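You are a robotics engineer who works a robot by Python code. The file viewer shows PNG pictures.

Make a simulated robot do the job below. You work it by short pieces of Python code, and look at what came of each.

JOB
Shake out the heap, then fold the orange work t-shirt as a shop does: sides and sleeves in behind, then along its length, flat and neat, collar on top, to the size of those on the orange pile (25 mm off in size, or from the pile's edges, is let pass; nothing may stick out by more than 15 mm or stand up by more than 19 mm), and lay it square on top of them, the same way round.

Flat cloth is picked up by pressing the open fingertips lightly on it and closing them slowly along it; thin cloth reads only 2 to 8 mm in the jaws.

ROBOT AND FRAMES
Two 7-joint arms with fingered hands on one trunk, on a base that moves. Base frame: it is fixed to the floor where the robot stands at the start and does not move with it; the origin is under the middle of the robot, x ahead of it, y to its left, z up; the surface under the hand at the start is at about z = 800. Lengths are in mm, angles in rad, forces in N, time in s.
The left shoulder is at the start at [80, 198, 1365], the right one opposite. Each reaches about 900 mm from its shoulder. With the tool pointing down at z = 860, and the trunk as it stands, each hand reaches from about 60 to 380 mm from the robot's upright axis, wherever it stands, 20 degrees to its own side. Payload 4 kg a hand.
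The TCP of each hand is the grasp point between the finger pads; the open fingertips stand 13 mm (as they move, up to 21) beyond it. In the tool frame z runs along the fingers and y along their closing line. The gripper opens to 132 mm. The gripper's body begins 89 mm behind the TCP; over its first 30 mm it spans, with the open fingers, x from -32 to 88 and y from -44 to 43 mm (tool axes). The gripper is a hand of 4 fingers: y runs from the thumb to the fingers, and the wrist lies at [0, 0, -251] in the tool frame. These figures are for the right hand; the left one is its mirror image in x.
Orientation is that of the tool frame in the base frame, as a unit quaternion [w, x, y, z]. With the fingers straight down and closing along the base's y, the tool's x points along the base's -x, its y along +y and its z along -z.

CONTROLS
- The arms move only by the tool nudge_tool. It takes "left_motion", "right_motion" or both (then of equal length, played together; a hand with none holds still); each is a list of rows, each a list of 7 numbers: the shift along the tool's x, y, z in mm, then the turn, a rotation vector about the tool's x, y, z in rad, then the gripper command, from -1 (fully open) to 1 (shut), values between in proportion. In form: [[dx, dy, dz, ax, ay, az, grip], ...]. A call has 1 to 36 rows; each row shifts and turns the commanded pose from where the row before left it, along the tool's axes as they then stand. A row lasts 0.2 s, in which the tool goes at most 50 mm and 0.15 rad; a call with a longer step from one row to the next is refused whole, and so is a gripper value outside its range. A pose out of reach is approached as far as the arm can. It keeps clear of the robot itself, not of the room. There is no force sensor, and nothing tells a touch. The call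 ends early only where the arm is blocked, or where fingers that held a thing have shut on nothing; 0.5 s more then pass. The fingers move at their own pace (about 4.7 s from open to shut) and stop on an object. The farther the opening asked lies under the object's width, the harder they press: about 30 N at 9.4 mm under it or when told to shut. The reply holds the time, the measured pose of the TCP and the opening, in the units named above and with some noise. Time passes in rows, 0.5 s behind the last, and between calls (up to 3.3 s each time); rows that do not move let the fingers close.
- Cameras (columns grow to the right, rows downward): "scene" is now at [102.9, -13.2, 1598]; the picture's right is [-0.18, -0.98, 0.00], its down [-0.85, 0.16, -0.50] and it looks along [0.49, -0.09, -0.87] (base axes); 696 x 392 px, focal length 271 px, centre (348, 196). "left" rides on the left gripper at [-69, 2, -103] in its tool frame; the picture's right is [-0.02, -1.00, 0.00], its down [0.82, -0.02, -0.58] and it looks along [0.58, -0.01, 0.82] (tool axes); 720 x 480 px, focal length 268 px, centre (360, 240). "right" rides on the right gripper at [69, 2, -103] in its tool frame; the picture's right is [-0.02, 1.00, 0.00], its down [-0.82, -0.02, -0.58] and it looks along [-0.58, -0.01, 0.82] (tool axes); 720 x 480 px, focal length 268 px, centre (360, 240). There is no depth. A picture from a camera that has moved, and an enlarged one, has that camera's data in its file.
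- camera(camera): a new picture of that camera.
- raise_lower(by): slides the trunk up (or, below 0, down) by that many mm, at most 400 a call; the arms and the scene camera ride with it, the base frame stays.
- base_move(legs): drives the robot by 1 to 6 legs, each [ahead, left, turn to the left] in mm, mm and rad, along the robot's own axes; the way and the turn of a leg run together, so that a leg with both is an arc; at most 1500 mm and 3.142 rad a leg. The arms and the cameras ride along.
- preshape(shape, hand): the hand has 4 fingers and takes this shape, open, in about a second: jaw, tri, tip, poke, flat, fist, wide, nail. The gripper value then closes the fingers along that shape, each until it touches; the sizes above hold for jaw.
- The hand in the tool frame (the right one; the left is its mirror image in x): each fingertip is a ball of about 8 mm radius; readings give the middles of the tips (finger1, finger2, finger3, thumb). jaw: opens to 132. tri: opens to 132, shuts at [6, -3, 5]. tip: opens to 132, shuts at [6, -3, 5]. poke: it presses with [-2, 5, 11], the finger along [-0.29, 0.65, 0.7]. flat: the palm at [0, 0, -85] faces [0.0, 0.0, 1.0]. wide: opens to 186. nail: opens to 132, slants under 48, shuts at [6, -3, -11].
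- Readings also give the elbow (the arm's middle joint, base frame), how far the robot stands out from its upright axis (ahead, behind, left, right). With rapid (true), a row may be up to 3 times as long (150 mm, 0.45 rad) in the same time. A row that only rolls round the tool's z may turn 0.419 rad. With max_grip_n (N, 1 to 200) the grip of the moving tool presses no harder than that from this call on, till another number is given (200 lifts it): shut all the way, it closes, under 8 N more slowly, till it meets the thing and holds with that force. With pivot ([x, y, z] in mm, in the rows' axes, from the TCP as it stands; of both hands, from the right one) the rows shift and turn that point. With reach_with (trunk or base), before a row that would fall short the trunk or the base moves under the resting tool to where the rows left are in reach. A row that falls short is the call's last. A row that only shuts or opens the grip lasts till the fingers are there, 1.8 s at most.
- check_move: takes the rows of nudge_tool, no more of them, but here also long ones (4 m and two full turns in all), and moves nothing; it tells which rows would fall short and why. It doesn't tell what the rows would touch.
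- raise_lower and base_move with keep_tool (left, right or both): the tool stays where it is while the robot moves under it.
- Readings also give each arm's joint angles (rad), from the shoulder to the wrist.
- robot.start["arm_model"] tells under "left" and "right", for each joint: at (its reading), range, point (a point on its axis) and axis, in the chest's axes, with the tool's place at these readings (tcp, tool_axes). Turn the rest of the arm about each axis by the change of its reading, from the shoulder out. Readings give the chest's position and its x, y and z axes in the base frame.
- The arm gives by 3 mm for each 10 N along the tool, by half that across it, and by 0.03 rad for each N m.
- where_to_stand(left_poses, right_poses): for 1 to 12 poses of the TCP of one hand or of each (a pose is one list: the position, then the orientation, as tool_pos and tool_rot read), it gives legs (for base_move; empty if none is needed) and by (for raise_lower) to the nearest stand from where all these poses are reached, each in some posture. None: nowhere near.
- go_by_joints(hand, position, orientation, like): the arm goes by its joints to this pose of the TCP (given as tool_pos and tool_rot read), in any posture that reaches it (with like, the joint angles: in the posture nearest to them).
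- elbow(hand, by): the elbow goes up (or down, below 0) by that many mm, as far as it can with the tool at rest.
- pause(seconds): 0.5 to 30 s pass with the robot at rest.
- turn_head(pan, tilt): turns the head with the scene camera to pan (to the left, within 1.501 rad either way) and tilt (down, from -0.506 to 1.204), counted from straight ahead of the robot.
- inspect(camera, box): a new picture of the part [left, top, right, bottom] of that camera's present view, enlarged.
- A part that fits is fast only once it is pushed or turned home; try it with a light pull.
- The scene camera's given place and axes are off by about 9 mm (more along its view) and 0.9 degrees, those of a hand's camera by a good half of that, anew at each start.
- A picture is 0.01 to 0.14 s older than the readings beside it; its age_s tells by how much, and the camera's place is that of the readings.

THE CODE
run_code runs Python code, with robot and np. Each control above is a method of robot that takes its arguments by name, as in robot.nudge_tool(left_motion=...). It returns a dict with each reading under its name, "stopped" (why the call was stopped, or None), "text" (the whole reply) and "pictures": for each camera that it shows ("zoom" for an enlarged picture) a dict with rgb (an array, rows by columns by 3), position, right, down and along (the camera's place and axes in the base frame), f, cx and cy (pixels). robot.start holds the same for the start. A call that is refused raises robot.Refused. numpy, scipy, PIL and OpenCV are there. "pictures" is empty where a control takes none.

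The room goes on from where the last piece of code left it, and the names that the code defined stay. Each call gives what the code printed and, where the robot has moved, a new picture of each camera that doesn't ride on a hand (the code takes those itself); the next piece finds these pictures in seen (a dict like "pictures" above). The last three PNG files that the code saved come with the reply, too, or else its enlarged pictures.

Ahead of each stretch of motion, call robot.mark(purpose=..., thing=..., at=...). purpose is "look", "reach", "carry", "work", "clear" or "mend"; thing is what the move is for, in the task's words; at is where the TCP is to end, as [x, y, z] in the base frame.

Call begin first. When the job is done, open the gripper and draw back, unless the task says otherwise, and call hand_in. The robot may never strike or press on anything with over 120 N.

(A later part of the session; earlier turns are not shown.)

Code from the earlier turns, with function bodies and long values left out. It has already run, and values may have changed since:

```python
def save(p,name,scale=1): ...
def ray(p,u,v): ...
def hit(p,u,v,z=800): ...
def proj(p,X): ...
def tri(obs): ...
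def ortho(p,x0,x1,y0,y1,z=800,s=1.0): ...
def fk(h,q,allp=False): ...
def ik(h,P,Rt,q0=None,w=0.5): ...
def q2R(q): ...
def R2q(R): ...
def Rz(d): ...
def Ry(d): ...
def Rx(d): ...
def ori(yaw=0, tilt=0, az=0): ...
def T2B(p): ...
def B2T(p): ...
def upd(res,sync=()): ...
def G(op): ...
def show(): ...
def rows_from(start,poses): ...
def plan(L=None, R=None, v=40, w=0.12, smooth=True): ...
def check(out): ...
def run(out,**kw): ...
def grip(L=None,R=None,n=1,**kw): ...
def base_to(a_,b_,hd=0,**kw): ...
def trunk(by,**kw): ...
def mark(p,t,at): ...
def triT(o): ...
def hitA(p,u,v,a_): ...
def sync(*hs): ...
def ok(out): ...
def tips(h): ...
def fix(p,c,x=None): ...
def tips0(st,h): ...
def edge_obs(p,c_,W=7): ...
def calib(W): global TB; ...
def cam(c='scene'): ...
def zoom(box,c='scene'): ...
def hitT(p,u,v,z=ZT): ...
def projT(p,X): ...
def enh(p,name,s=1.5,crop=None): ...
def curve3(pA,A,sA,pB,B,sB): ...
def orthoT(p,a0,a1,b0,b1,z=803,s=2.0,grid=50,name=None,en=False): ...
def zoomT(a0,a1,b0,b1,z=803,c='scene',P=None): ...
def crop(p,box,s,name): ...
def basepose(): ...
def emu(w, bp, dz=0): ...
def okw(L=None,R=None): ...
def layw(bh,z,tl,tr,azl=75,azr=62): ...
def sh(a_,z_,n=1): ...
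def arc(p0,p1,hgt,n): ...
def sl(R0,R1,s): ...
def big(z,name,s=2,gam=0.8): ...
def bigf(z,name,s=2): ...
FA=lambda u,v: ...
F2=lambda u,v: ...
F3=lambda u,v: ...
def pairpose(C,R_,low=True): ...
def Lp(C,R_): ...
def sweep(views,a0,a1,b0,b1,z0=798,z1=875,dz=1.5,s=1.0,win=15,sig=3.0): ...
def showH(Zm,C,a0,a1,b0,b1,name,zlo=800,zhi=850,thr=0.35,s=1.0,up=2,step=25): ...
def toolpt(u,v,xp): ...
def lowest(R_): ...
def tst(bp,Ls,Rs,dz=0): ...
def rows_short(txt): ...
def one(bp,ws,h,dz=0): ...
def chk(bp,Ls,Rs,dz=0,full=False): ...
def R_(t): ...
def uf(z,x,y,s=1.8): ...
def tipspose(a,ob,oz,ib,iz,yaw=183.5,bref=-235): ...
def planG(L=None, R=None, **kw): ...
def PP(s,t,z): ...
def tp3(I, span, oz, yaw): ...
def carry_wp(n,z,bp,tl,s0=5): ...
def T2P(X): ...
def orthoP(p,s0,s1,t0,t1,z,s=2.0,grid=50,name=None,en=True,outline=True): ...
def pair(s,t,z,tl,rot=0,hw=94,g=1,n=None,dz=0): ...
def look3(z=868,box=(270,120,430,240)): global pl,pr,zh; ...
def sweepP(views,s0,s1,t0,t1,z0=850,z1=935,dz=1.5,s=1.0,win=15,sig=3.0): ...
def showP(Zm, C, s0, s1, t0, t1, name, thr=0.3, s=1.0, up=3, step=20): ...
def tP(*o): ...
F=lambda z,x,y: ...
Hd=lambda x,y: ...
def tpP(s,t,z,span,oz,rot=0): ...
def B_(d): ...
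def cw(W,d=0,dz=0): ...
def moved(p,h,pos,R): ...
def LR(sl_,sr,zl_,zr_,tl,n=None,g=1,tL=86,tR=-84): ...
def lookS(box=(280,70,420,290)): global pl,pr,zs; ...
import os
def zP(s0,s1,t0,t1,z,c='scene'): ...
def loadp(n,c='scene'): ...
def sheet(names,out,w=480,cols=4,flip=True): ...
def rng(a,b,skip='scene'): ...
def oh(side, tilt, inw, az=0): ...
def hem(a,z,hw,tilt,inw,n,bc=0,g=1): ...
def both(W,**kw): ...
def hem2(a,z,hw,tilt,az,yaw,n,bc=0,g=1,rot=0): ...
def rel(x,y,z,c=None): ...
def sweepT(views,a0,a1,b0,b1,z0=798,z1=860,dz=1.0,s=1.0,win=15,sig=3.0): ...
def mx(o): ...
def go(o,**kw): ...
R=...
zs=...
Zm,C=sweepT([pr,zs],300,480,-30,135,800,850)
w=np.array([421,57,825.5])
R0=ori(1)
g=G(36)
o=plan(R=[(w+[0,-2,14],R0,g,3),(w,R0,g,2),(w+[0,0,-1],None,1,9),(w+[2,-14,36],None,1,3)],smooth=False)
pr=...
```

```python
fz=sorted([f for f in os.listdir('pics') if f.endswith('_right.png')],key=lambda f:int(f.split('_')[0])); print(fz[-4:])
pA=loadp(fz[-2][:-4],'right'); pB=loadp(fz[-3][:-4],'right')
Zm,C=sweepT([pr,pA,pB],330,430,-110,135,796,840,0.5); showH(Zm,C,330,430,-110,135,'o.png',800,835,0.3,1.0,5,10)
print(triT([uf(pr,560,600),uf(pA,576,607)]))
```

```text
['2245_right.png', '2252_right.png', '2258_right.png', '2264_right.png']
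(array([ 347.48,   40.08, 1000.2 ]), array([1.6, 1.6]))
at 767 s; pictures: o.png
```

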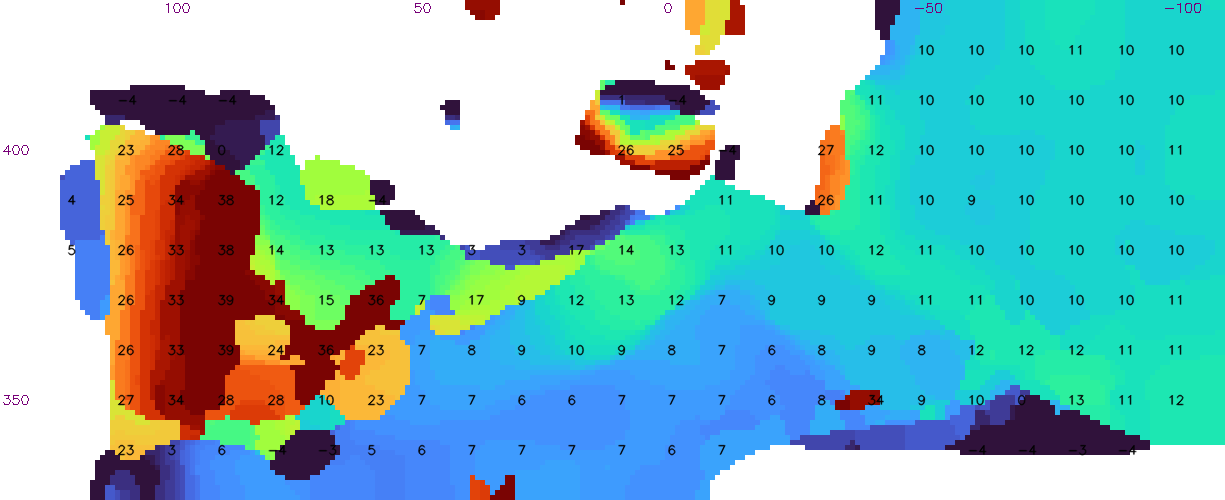

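```python
w=np.array([421,53,821.6]); R0=ori(1,3.5,90); g=G(38)
o=plan(R=[(w+[0,-2,22],R0,g,6),(w+[0,0,8],R0,g,2),(w,R0,g,2)],smooth=False)
mark('mend','orange work t-shirt: left cuff',w)
if go(o):
    zz=zoom([240,130,480,290],'right'); bigf(zz,'r.png',1.8)
```

```text
t 769.6 stopped None base T [200.1  366.71] hdg -44.6 chest z 1333.6
left T [919.94  51.1  831.  ] cmd [918.  50. 831.] z [ 0.39 -0.02 -0.92] y [-0.   -1.    0.03] open 0.0 q [0.028, 0.885, 0.021, 0.492, 2.501, 1.286, 2.053] elb [ 604.03  259.82 1152.  ]
right T [422.28  53.33 822.6 ] cmd [421.   53.  821.6] z [ 0.    0.05 -1.  ] y [-0.02  1.    0.05] open 39.5 q [-0.372, -0.431, 0.791, 1.452, 2.342, 2.313, 0.311] elb [ 140.4   161.55 1037.  ]
at 770 s; pictures: scene, r.png
```

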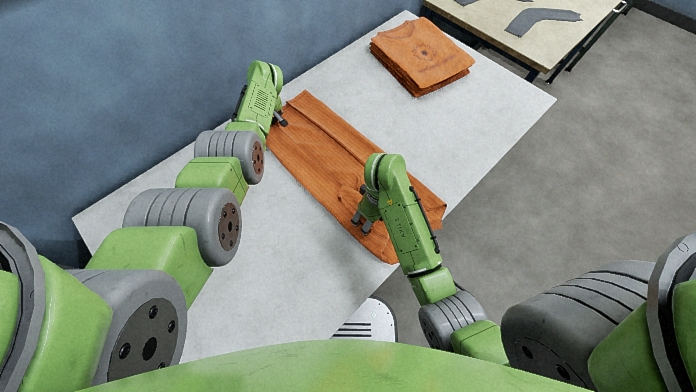

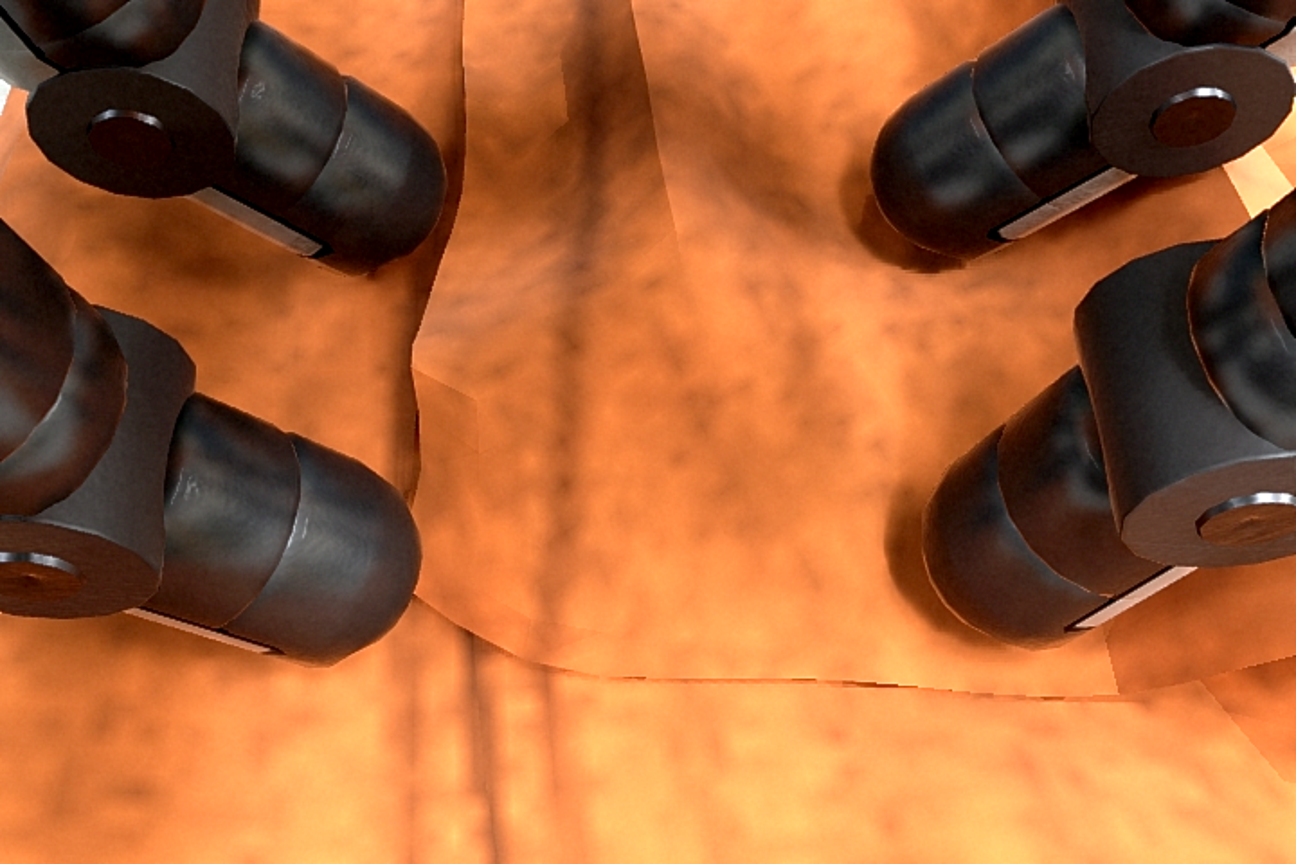

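```python
w2=w+[3,1,-1.2]
o=plan(R=[(w2,None,g,1),(w2,None,1,9),(w2+[2,-12,36],ori(1),1,3)],smooth=False)
if go(o):
    pr=cam('right'); bigf(pr,'r.png',1.8)
```

```text
t 774.5 stopped None base T [200.19 366.75] hdg -44.6 chest z 1333.5
left T [920.03  51.13 830.9 ] cmd [918.  50. 831.] z [ 0.39 -0.02 -0.92] y [-0.   -1.    0.03] open 0.0 q [0.028, 0.885, 0.021, 0.492, 2.501, 1.286, 2.053] elb [ 604.03  259.82 1152.  ]
right T [426.44  42.71 856.1 ] cmd [426.   42.  856.4] z [ 0.  0. -1.] y [-0.02  1.    0.  ] open 0.0 q [-0.382, -0.459, 0.895, 1.456, 2.217, 2.421, 0.234] elb [ 146.41  159.52 1046.  ]
at 775 s; pictures: scene, r.png
```

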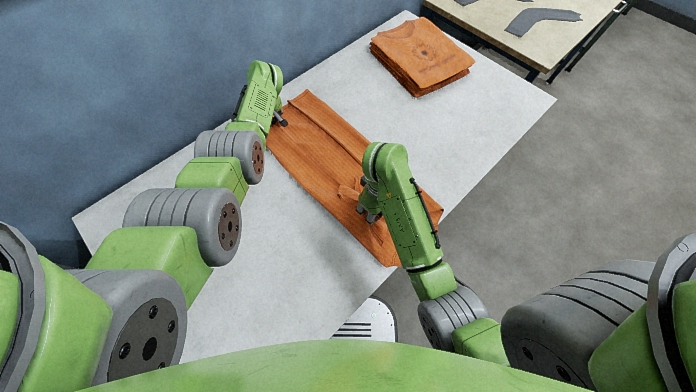

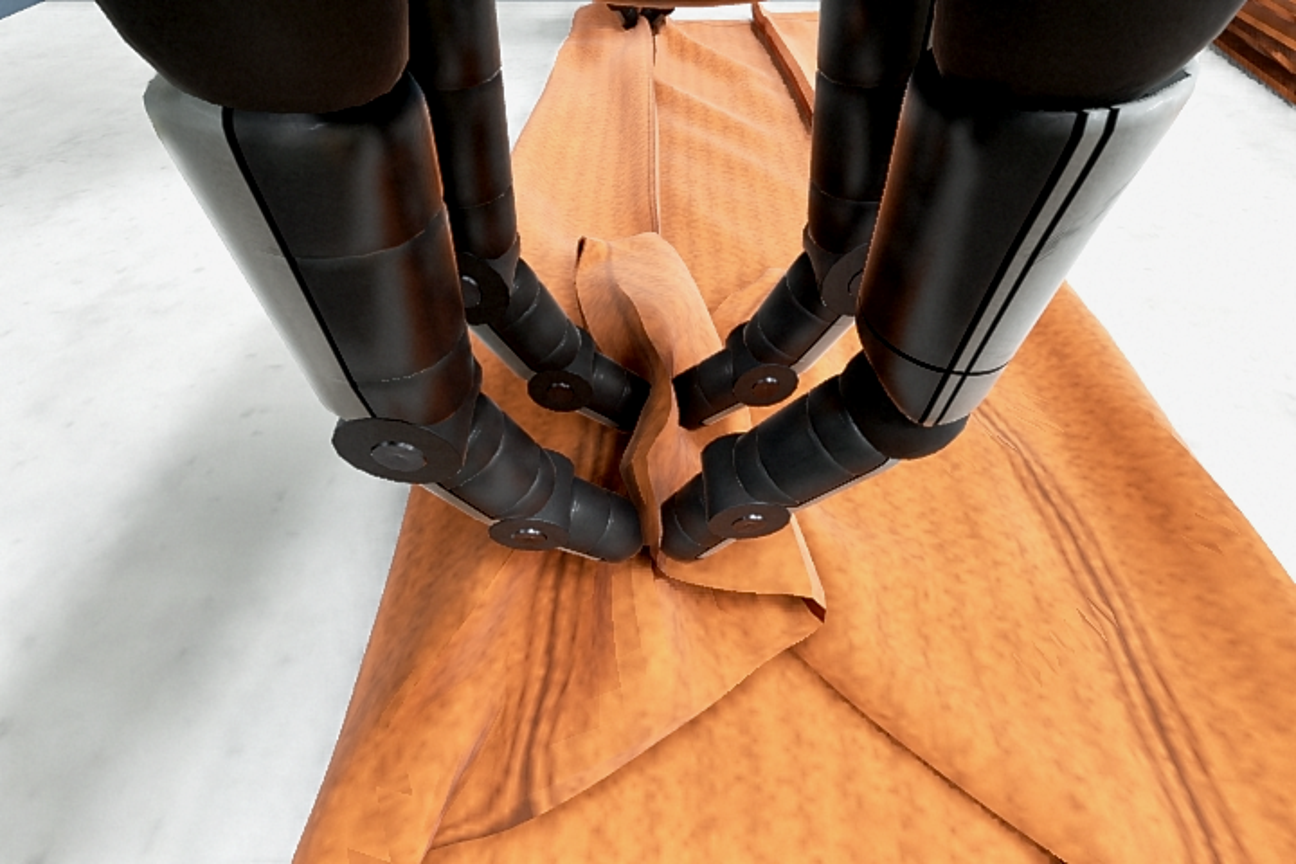

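```python
zz=zoom([270,60,470,300],'right'); bigf(zz,'r.png',1.7)
zs=zoomT(250,1000,-200,230,810); orthoT(zs,250,1000,-300,300,809,1.4,name='o.png',en=True)
zr=zoomT(250,600,-100,160,815); big(zr,'z.png',2)
```

```text
at 775 s; pictures: r.png, o.png, z.png
```

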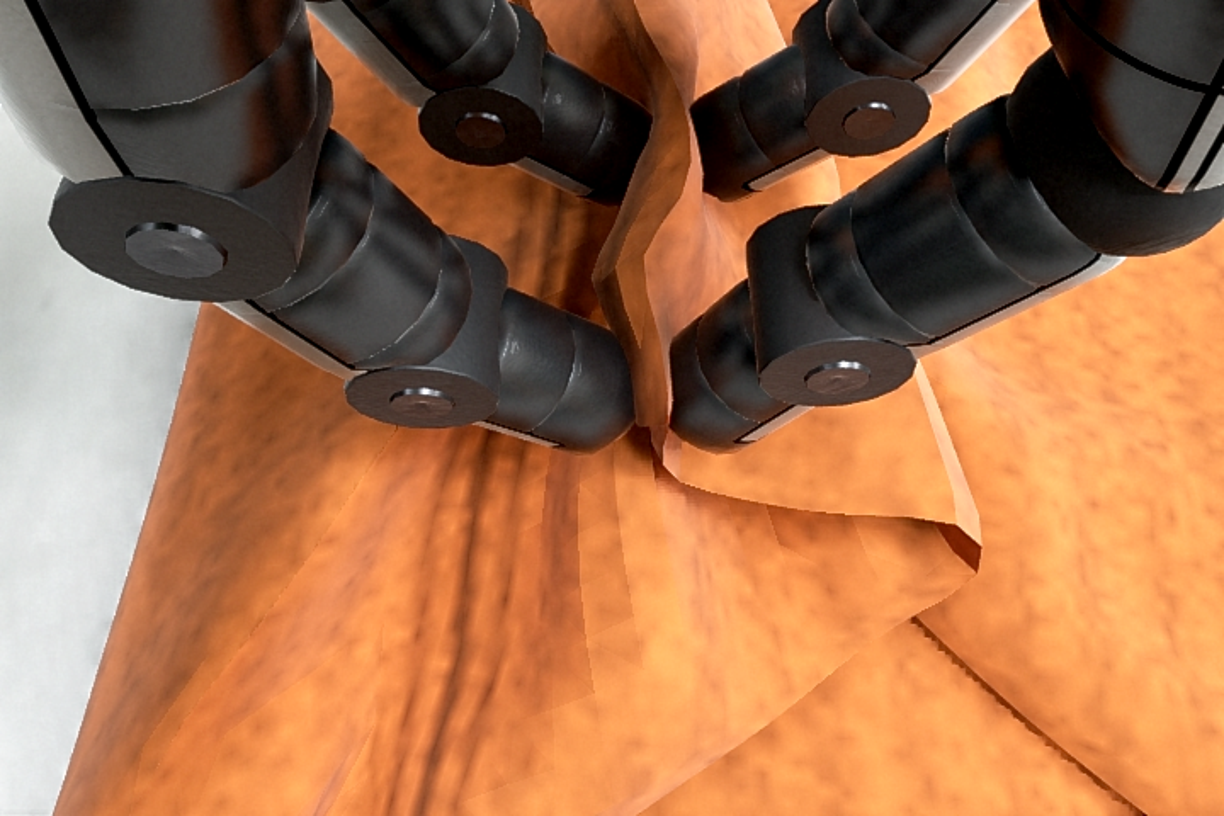

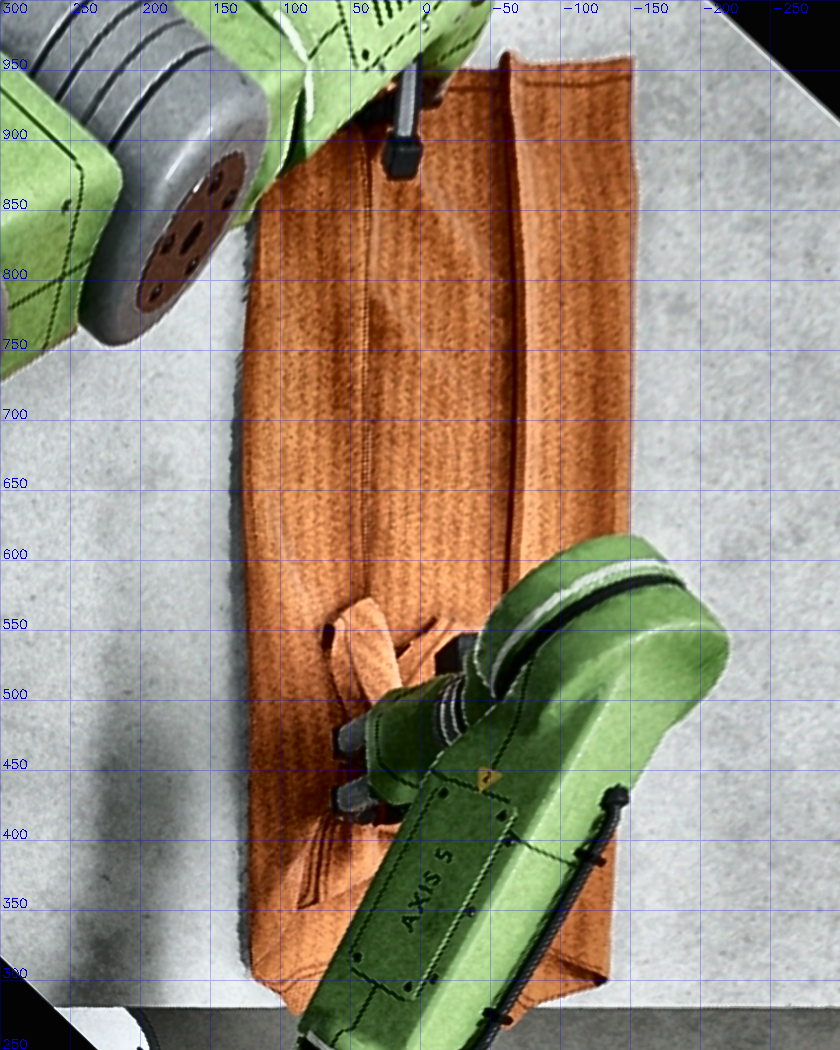

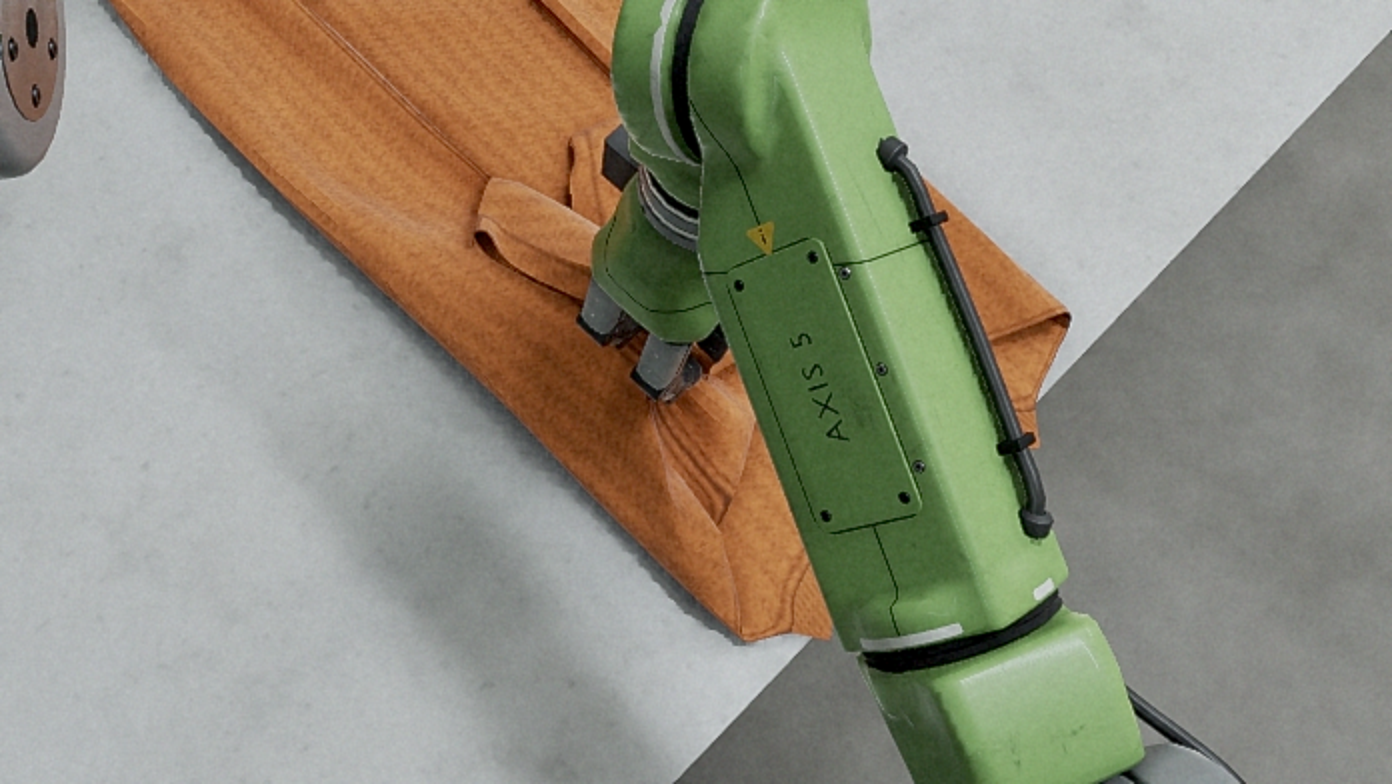

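```python
g=G(24)
o=plan(R=[(np.array([424,50,842.]),None,1,2),(np.array([424,50,840.]),None,g,7)],smooth=False)
mark('mend','orange work t-shirt: free the flap from the cuff pinch',[424,50,840])
if go(o):
    pr=cam('right'); zz=zoom([240,100,480,300],'right'); bigf(zz,'r.png',1.8)
    zr=zoomT(250,600,-100,160,815); big(zr,'z.png',2)
```

```text
t 777.5 stopped None base T [200.19 366.75] hdg -44.6 chest z 1333.5
left T [920.16  51.07 830.8 ] cmd [918.  50. 831.] z [ 0.39 -0.02 -0.92] y [-0.   -1.    0.03] open 0.0 q [0.028, 0.885, 0.021, 0.492, 2.501, 1.286, 2.053] elb [ 604.03  259.82 1152.  ]
right T [424.66  50.78 839.9 ] cmd [424.  50. 840.] z [ 0.  0. -1.] y [-0.02  1.    0.  ] open 25.9 q [-0.403, -0.452, 0.834, 1.477, 2.262, 2.358, 0.298] elb [ 140.04  162.58 1040.  ]
at 778 s; pictures: scene, r.png, z.png
```

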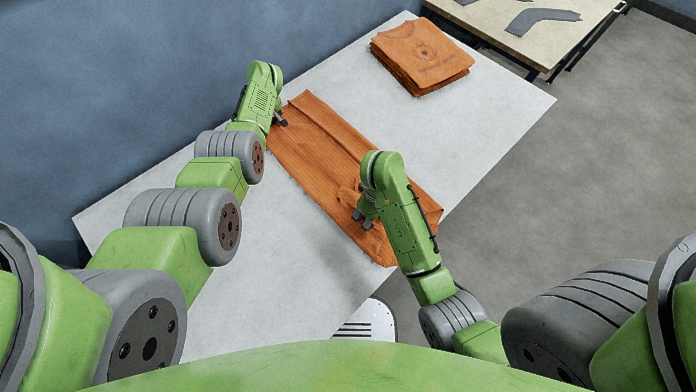

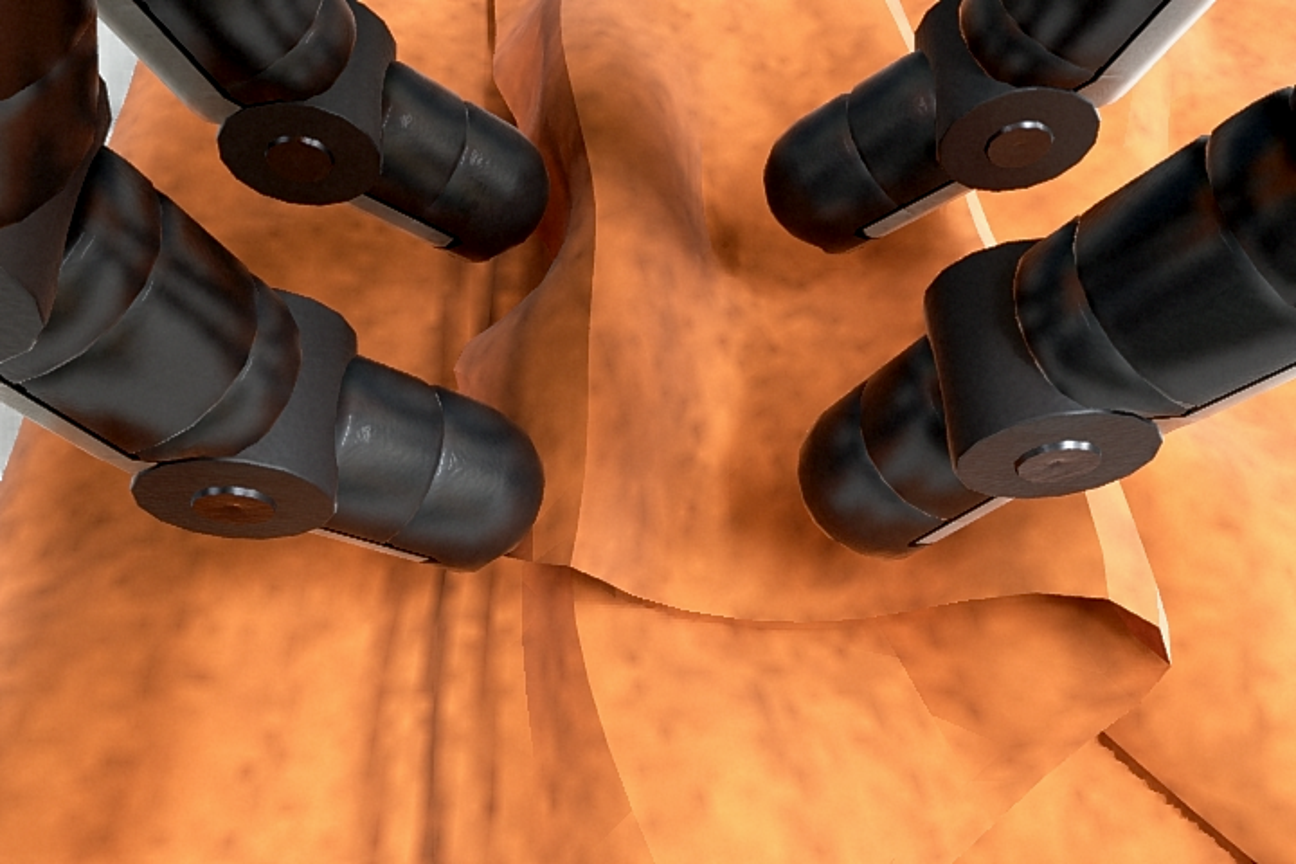

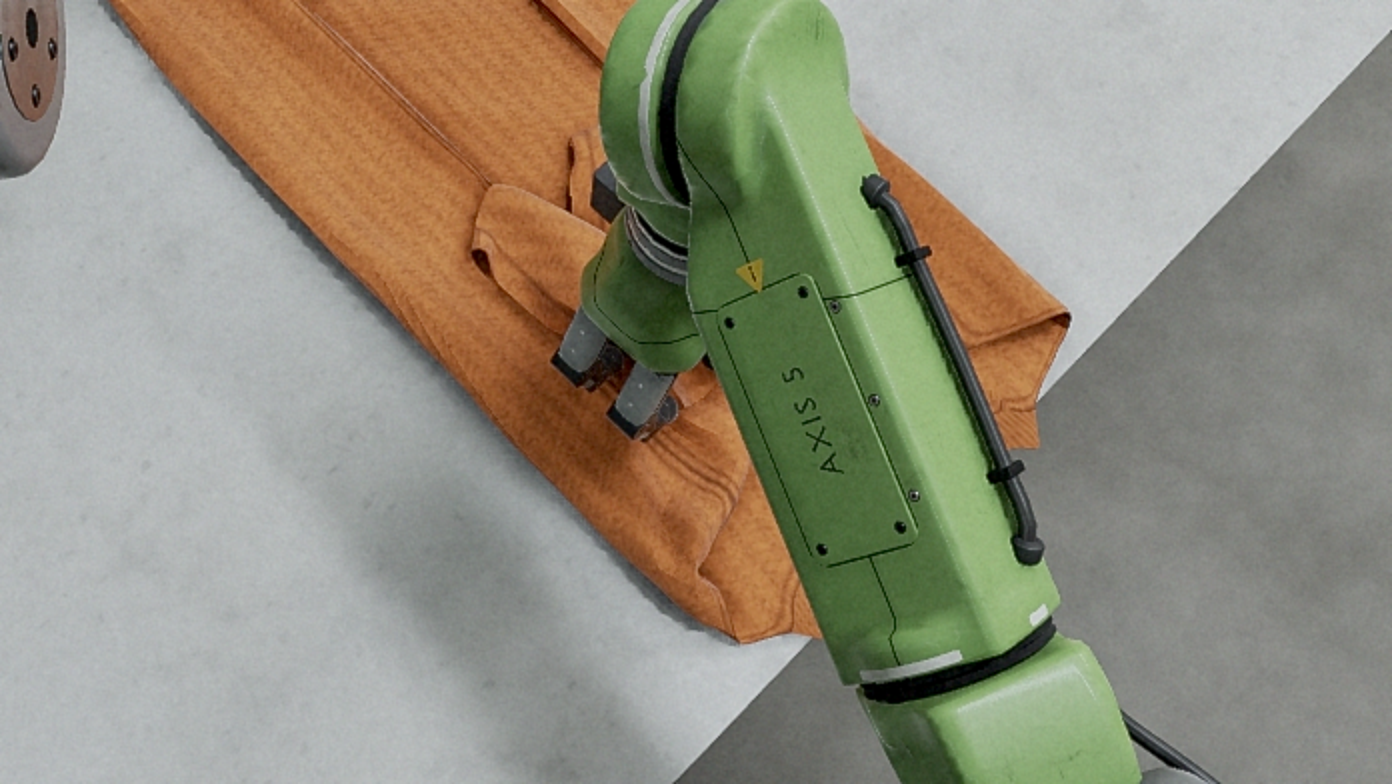

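```python
o=planG(R=[(np.array([422,57,832.]),None,G(27),2),(np.array([422,57,820.3]),None,G(27),3),(np.array([422,50,820.3]),None,G(58),8),(np.array([422,50,820.3]),None,G(58),1),(np.array([420,48,880.]),None,G(58),4)],smooth=False)
mark('mend','orange work t-shirt: spread the ridge in the left flap',[422,50,821])
if go(o):
    pr=cam('right'); bigf(pr,'r.png',1.8)
    zs=zoomT(250,1000,-200,230,810); orthoT(zs,250,1000,-300,300,809,1.4,name='o.png',en=True)
```

```text
t 781.6 stopped None base T [200.1  366.71] hdg -44.6 chest z 1334.0
left T [919.9   51.19 830.7 ] cmd [918.  50. 831.] z [ 0.39 -0.02 -0.92] y [-0.   -1.    0.03] open 0.0 q [0.028, 0.897, -0.01, 0.515, 2.499, 1.29, 2.051] elb [ 604.03  259.82 1151.  ]
right T [421.41  48.57 879.9 ] cmd [420.  48. 880.] z [ 0.  0. -1.] y [-0.02  1.    0.  ] open 58.1 q [-0.393, -0.532, 1.019, 1.447, 2.159, 2.499, 0.185] elb [ 142.59  161.36 1058.  ]
at 782 s; pictures: scene, r.png, o.png
```

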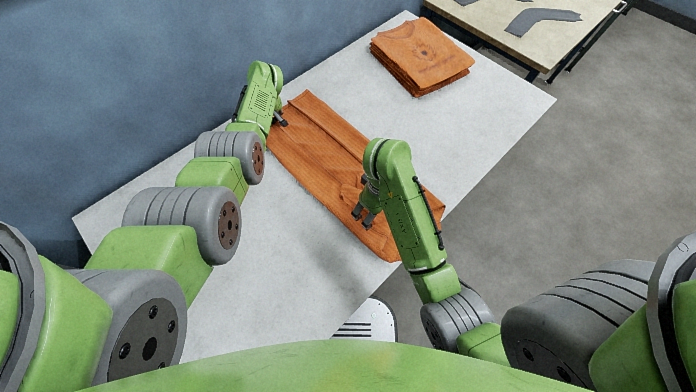

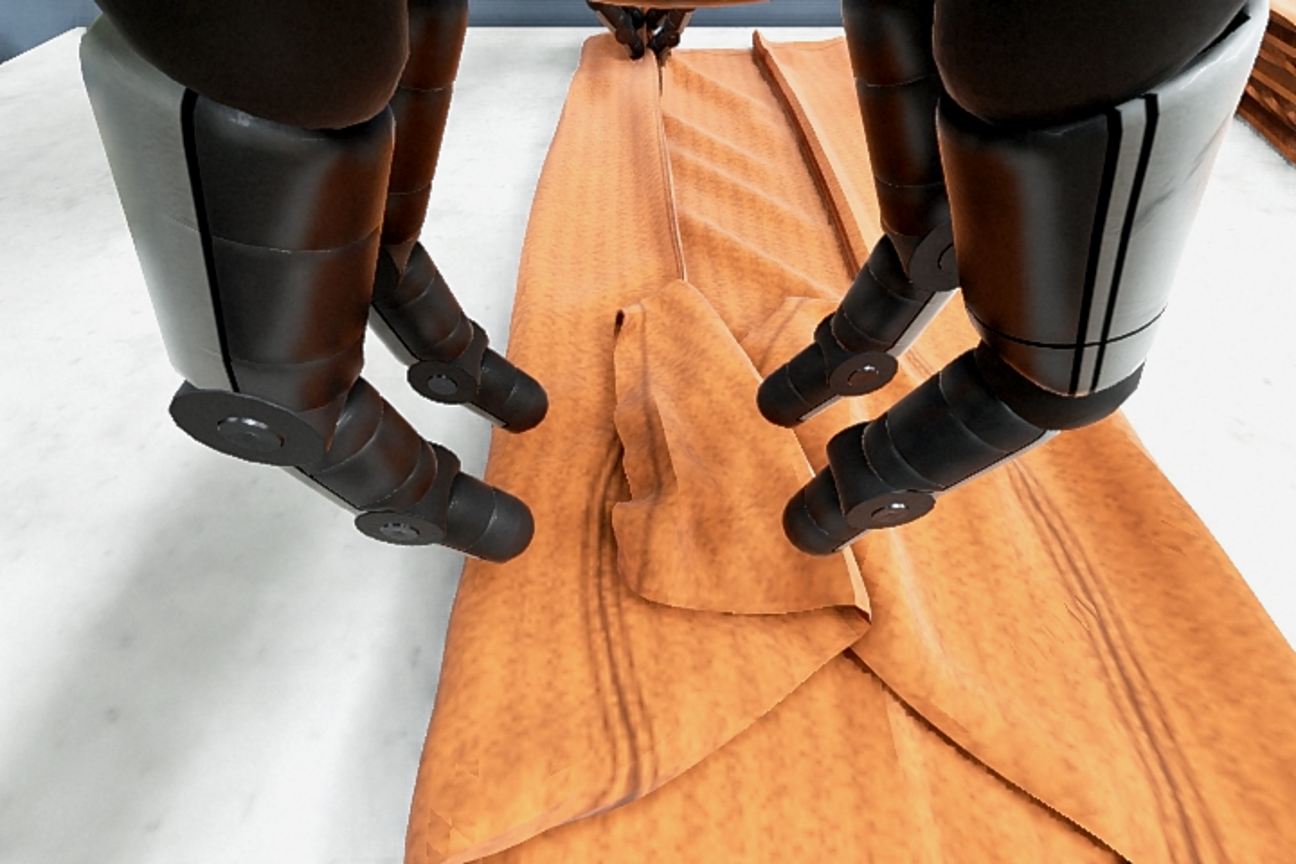

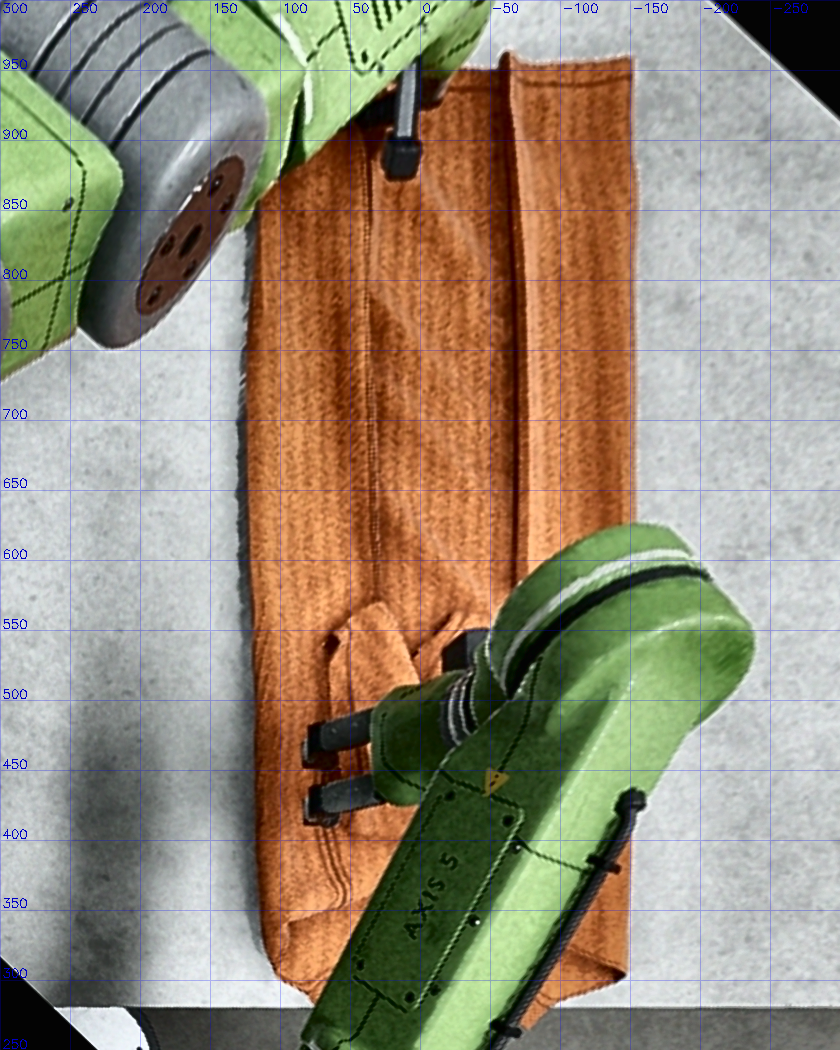

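```python
z1=zoomT(280,620,-170,140,812); z2=zoomT(600,970,-170,140,812); pl=cam('left')
zr1=zoom([200,200,560,440],'right')
Zm,C=sweepT([pr,z1],290,620,-170,140,796,846); showH(Zm,C,290,620,-170,140,'a.png',800,840,0.3,1.0,3,15)
Zm,C=sweepT([pl,z2],780,970,-170,140,796,846); showH(Zm,C,780,970,-170,140,'b.png',800,840,0.3,1.0,3,15)
```

```text
at 782 s; pictures: a.png, b.png
```

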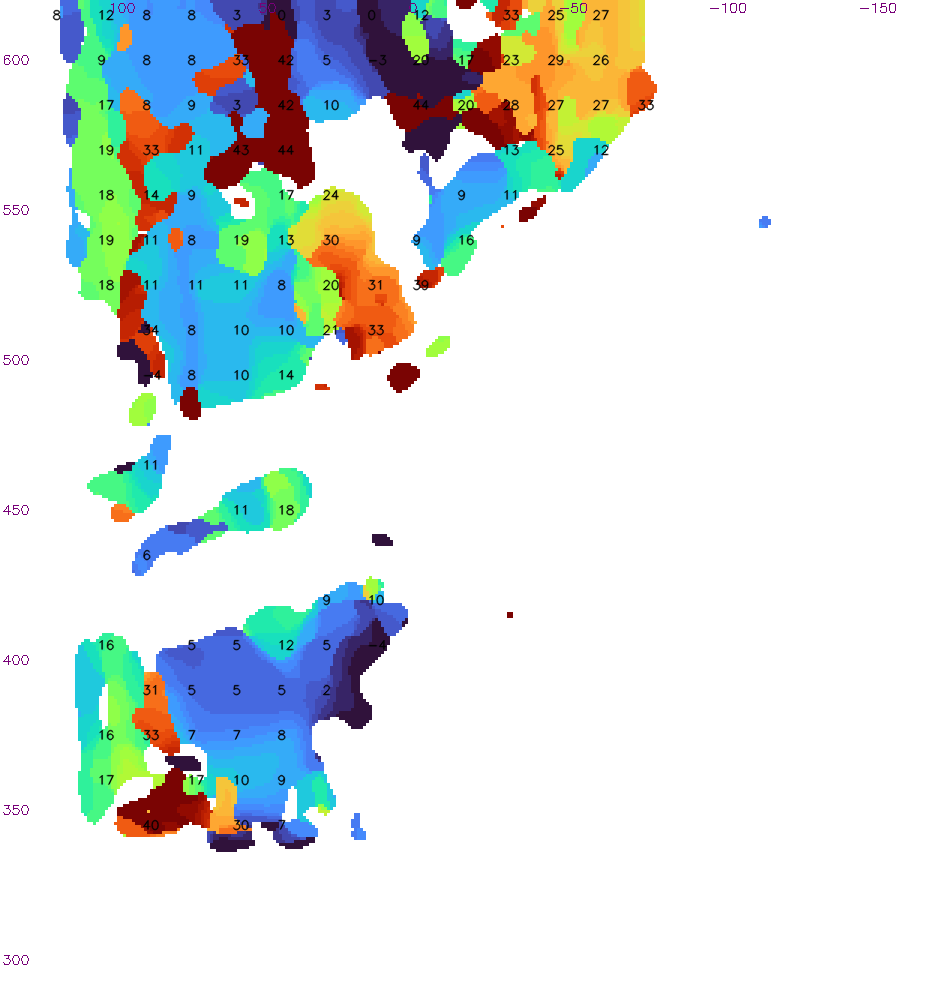

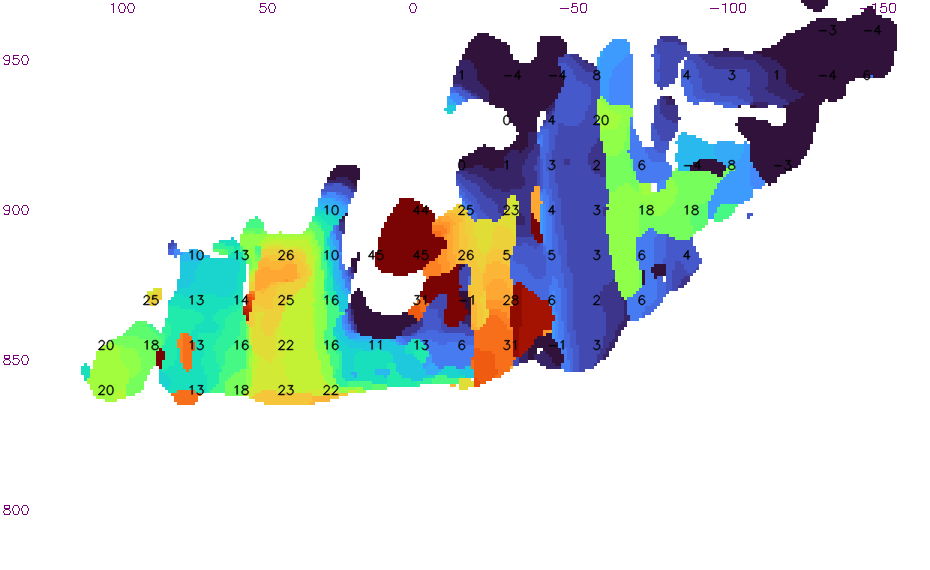

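```python
g=G(44)
o=plan(R=[(np.array([356,76,862.]),ori(0),g,4),(np.array([348,77,832.]),None,g,3),(np.array([340,77,820.3]),None,g,3),(None,None,g,2),(np.array([346,72,850.]),None,g,2),(np.array([400,55,895.]),None,g,3)],smooth=False)
mark('work','orange work t-shirt: crease the left shoulder fold',[340,77,821])
prA=pr
if go(o):
    pr=cam('right'); bigf(pr,'r.png',1.8)
    z1=zoomT(250,500,-60,160,812); big(z1,'z.png',2)
```

```text
t 785.6 stopped None base T [200.19 366.75] hdg -44.6 chest z 1334.0
left T [920.28  51.01 830.6 ] cmd [918.  50. 831.] z [ 0.39 -0.02 -0.92] y [-0.   -1.    0.03] open 0.0 q [0.028, 0.897, -0.01, 0.515, 2.499, 1.292, 2.049] elb [ 604.03  259.82 1151.  ]
right T [400.75  55.2  895.5 ] cmd [400.  55. 895.] z [-0.01 -0.   -1.  ] y [-0.  1. -0.] open 43.0 q [-0.394, -0.632, 1.087, 1.511, 2.084, 2.583, 0.136] elb [ 125.4   168.04 1064.  ]
at 786 s; pictures: scene, r.png, z.png
```

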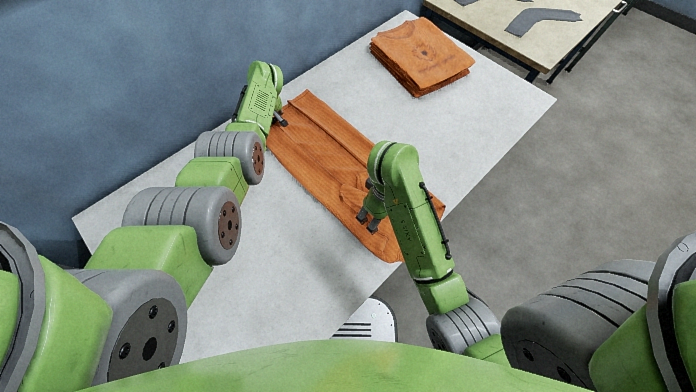

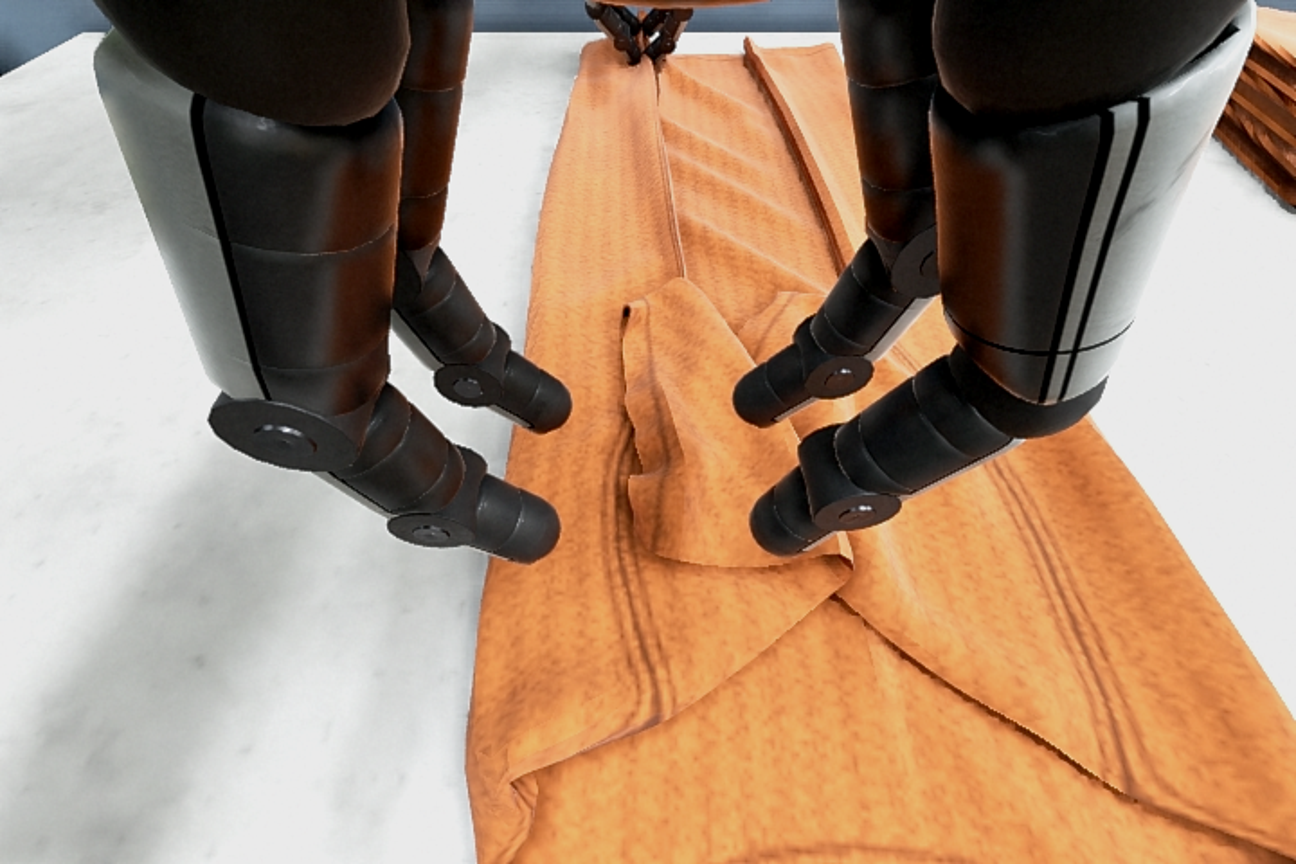

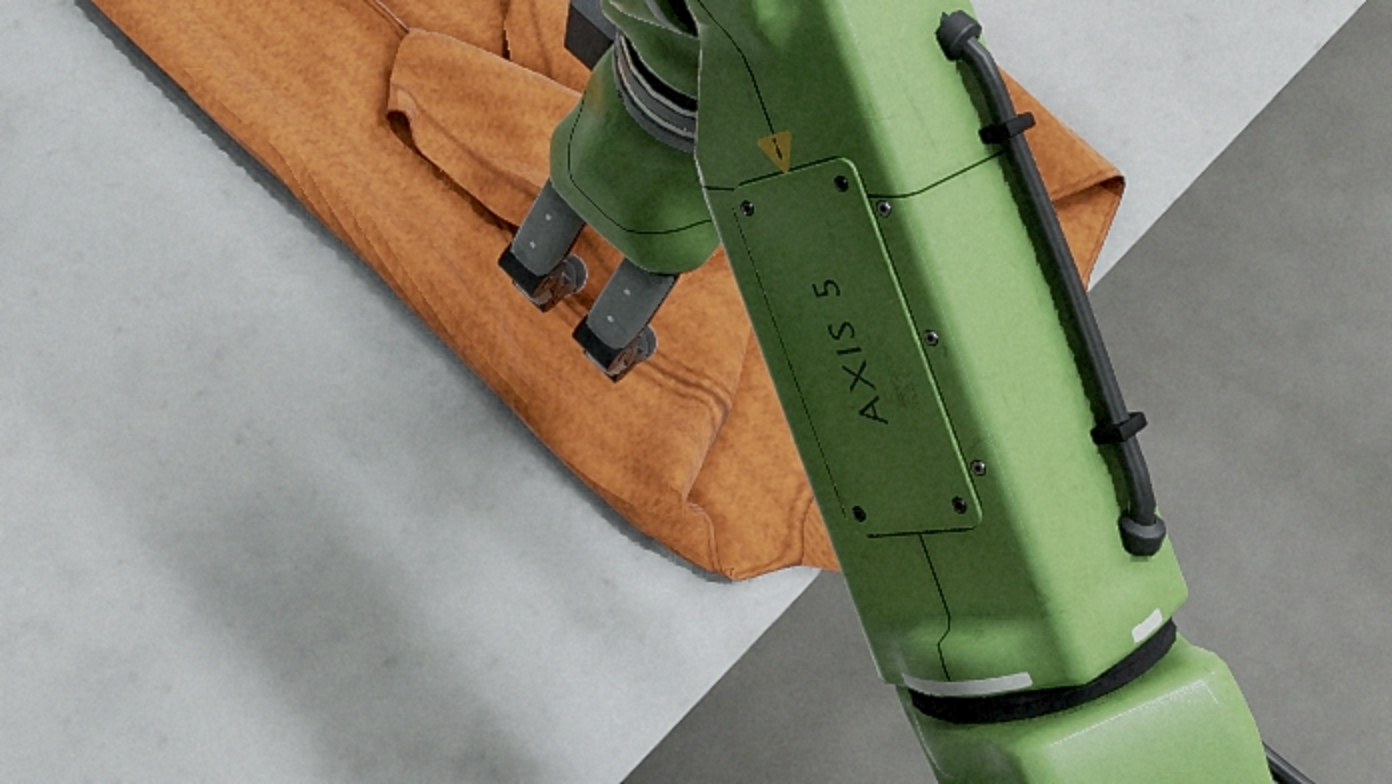

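```python
print(triT([uf(pr,510,783),(z1,687/2,497/2)]))
print(triT([uf(pr,660,722),(z1,728/2,412/2)]))
zr1=zoom([330,0,530,130],'right'); bigf(zr1,'r.png',1.6)
Zm,C=sweepT([zr1,z1],280,420,20,140,796,850); showH(Zm,C,280,420,20,140,'a.png',800,840,0.3,1.0,6,10)
```

```text
(array([334.53,  97.92, 822.94]), array([1.3, 1.3]))
(array([349.8 ,  52.66, 798.08]), array([0.7, 0.7]))
at 786 s; pictures: r.png, a.png
```

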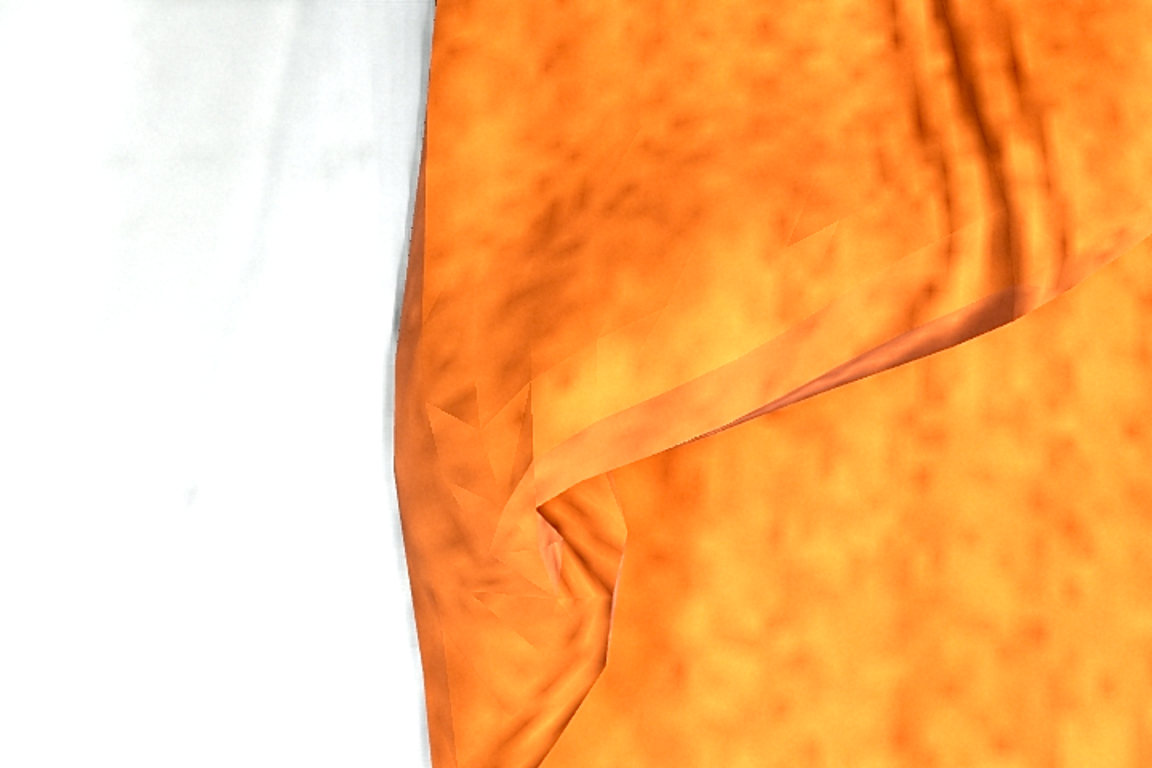

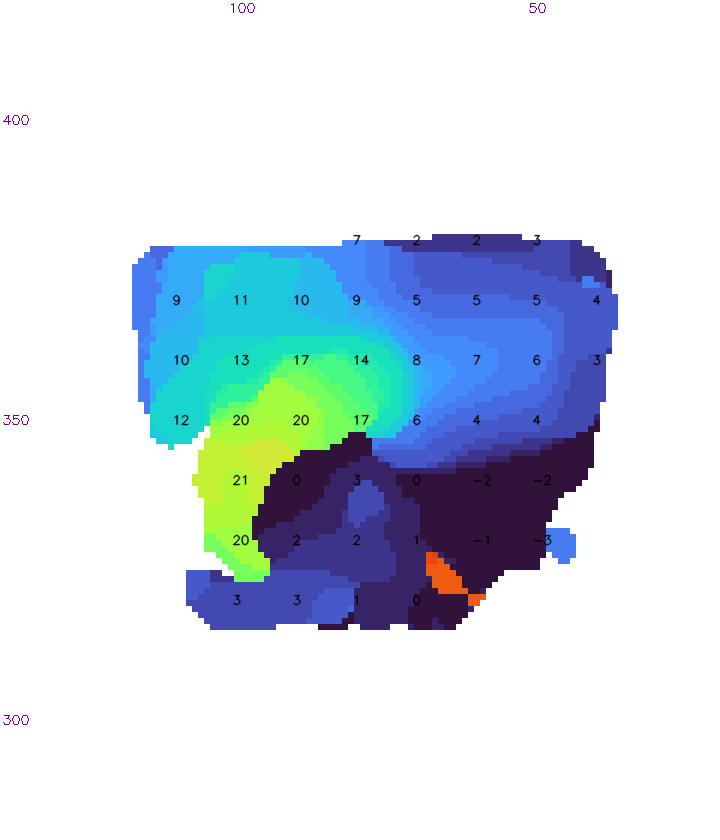

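```python
g=G(32); w=np.array([322,97,827.5])
o=plan(R=[(w+[8,-4,35],ori(-8),g,3),(w+[0,0,8],None,g,2),(w,None,g,2)],smooth=False)
mark('mend','orange work t-shirt: left shoulder corner',w)
if go(o):
    zz=zoom([240,100,480,300],'right'); bigf(zz,'r.png',1.8)
```

```text
t 787.3 stopped None base T [200.19 366.75] hdg -44.6 chest z 1334.0
left T [919.68  51.22 830.9 ] cmd [918.  50. 831.] z [ 0.39 -0.02 -0.92] y [-0.   -1.    0.03] open 0.0 q [0.028, 0.899, -0.012, 0.511, 2.501, 1.288, 2.051] elb [ 604.03  259.82 1152.  ]
right T [322.31  96.87 827.5 ] cmd [322.   97.  827.5] z [ 0.  0. -1.] y [0.13 0.99 0.  ] open 31.1 q [-0.431, -0.768, 0.707, 1.866, 2.321, 2.267, 0.543] elb [  33.15  201.36 1044.  ]
at 787 s; pictures: scene, r.png
```

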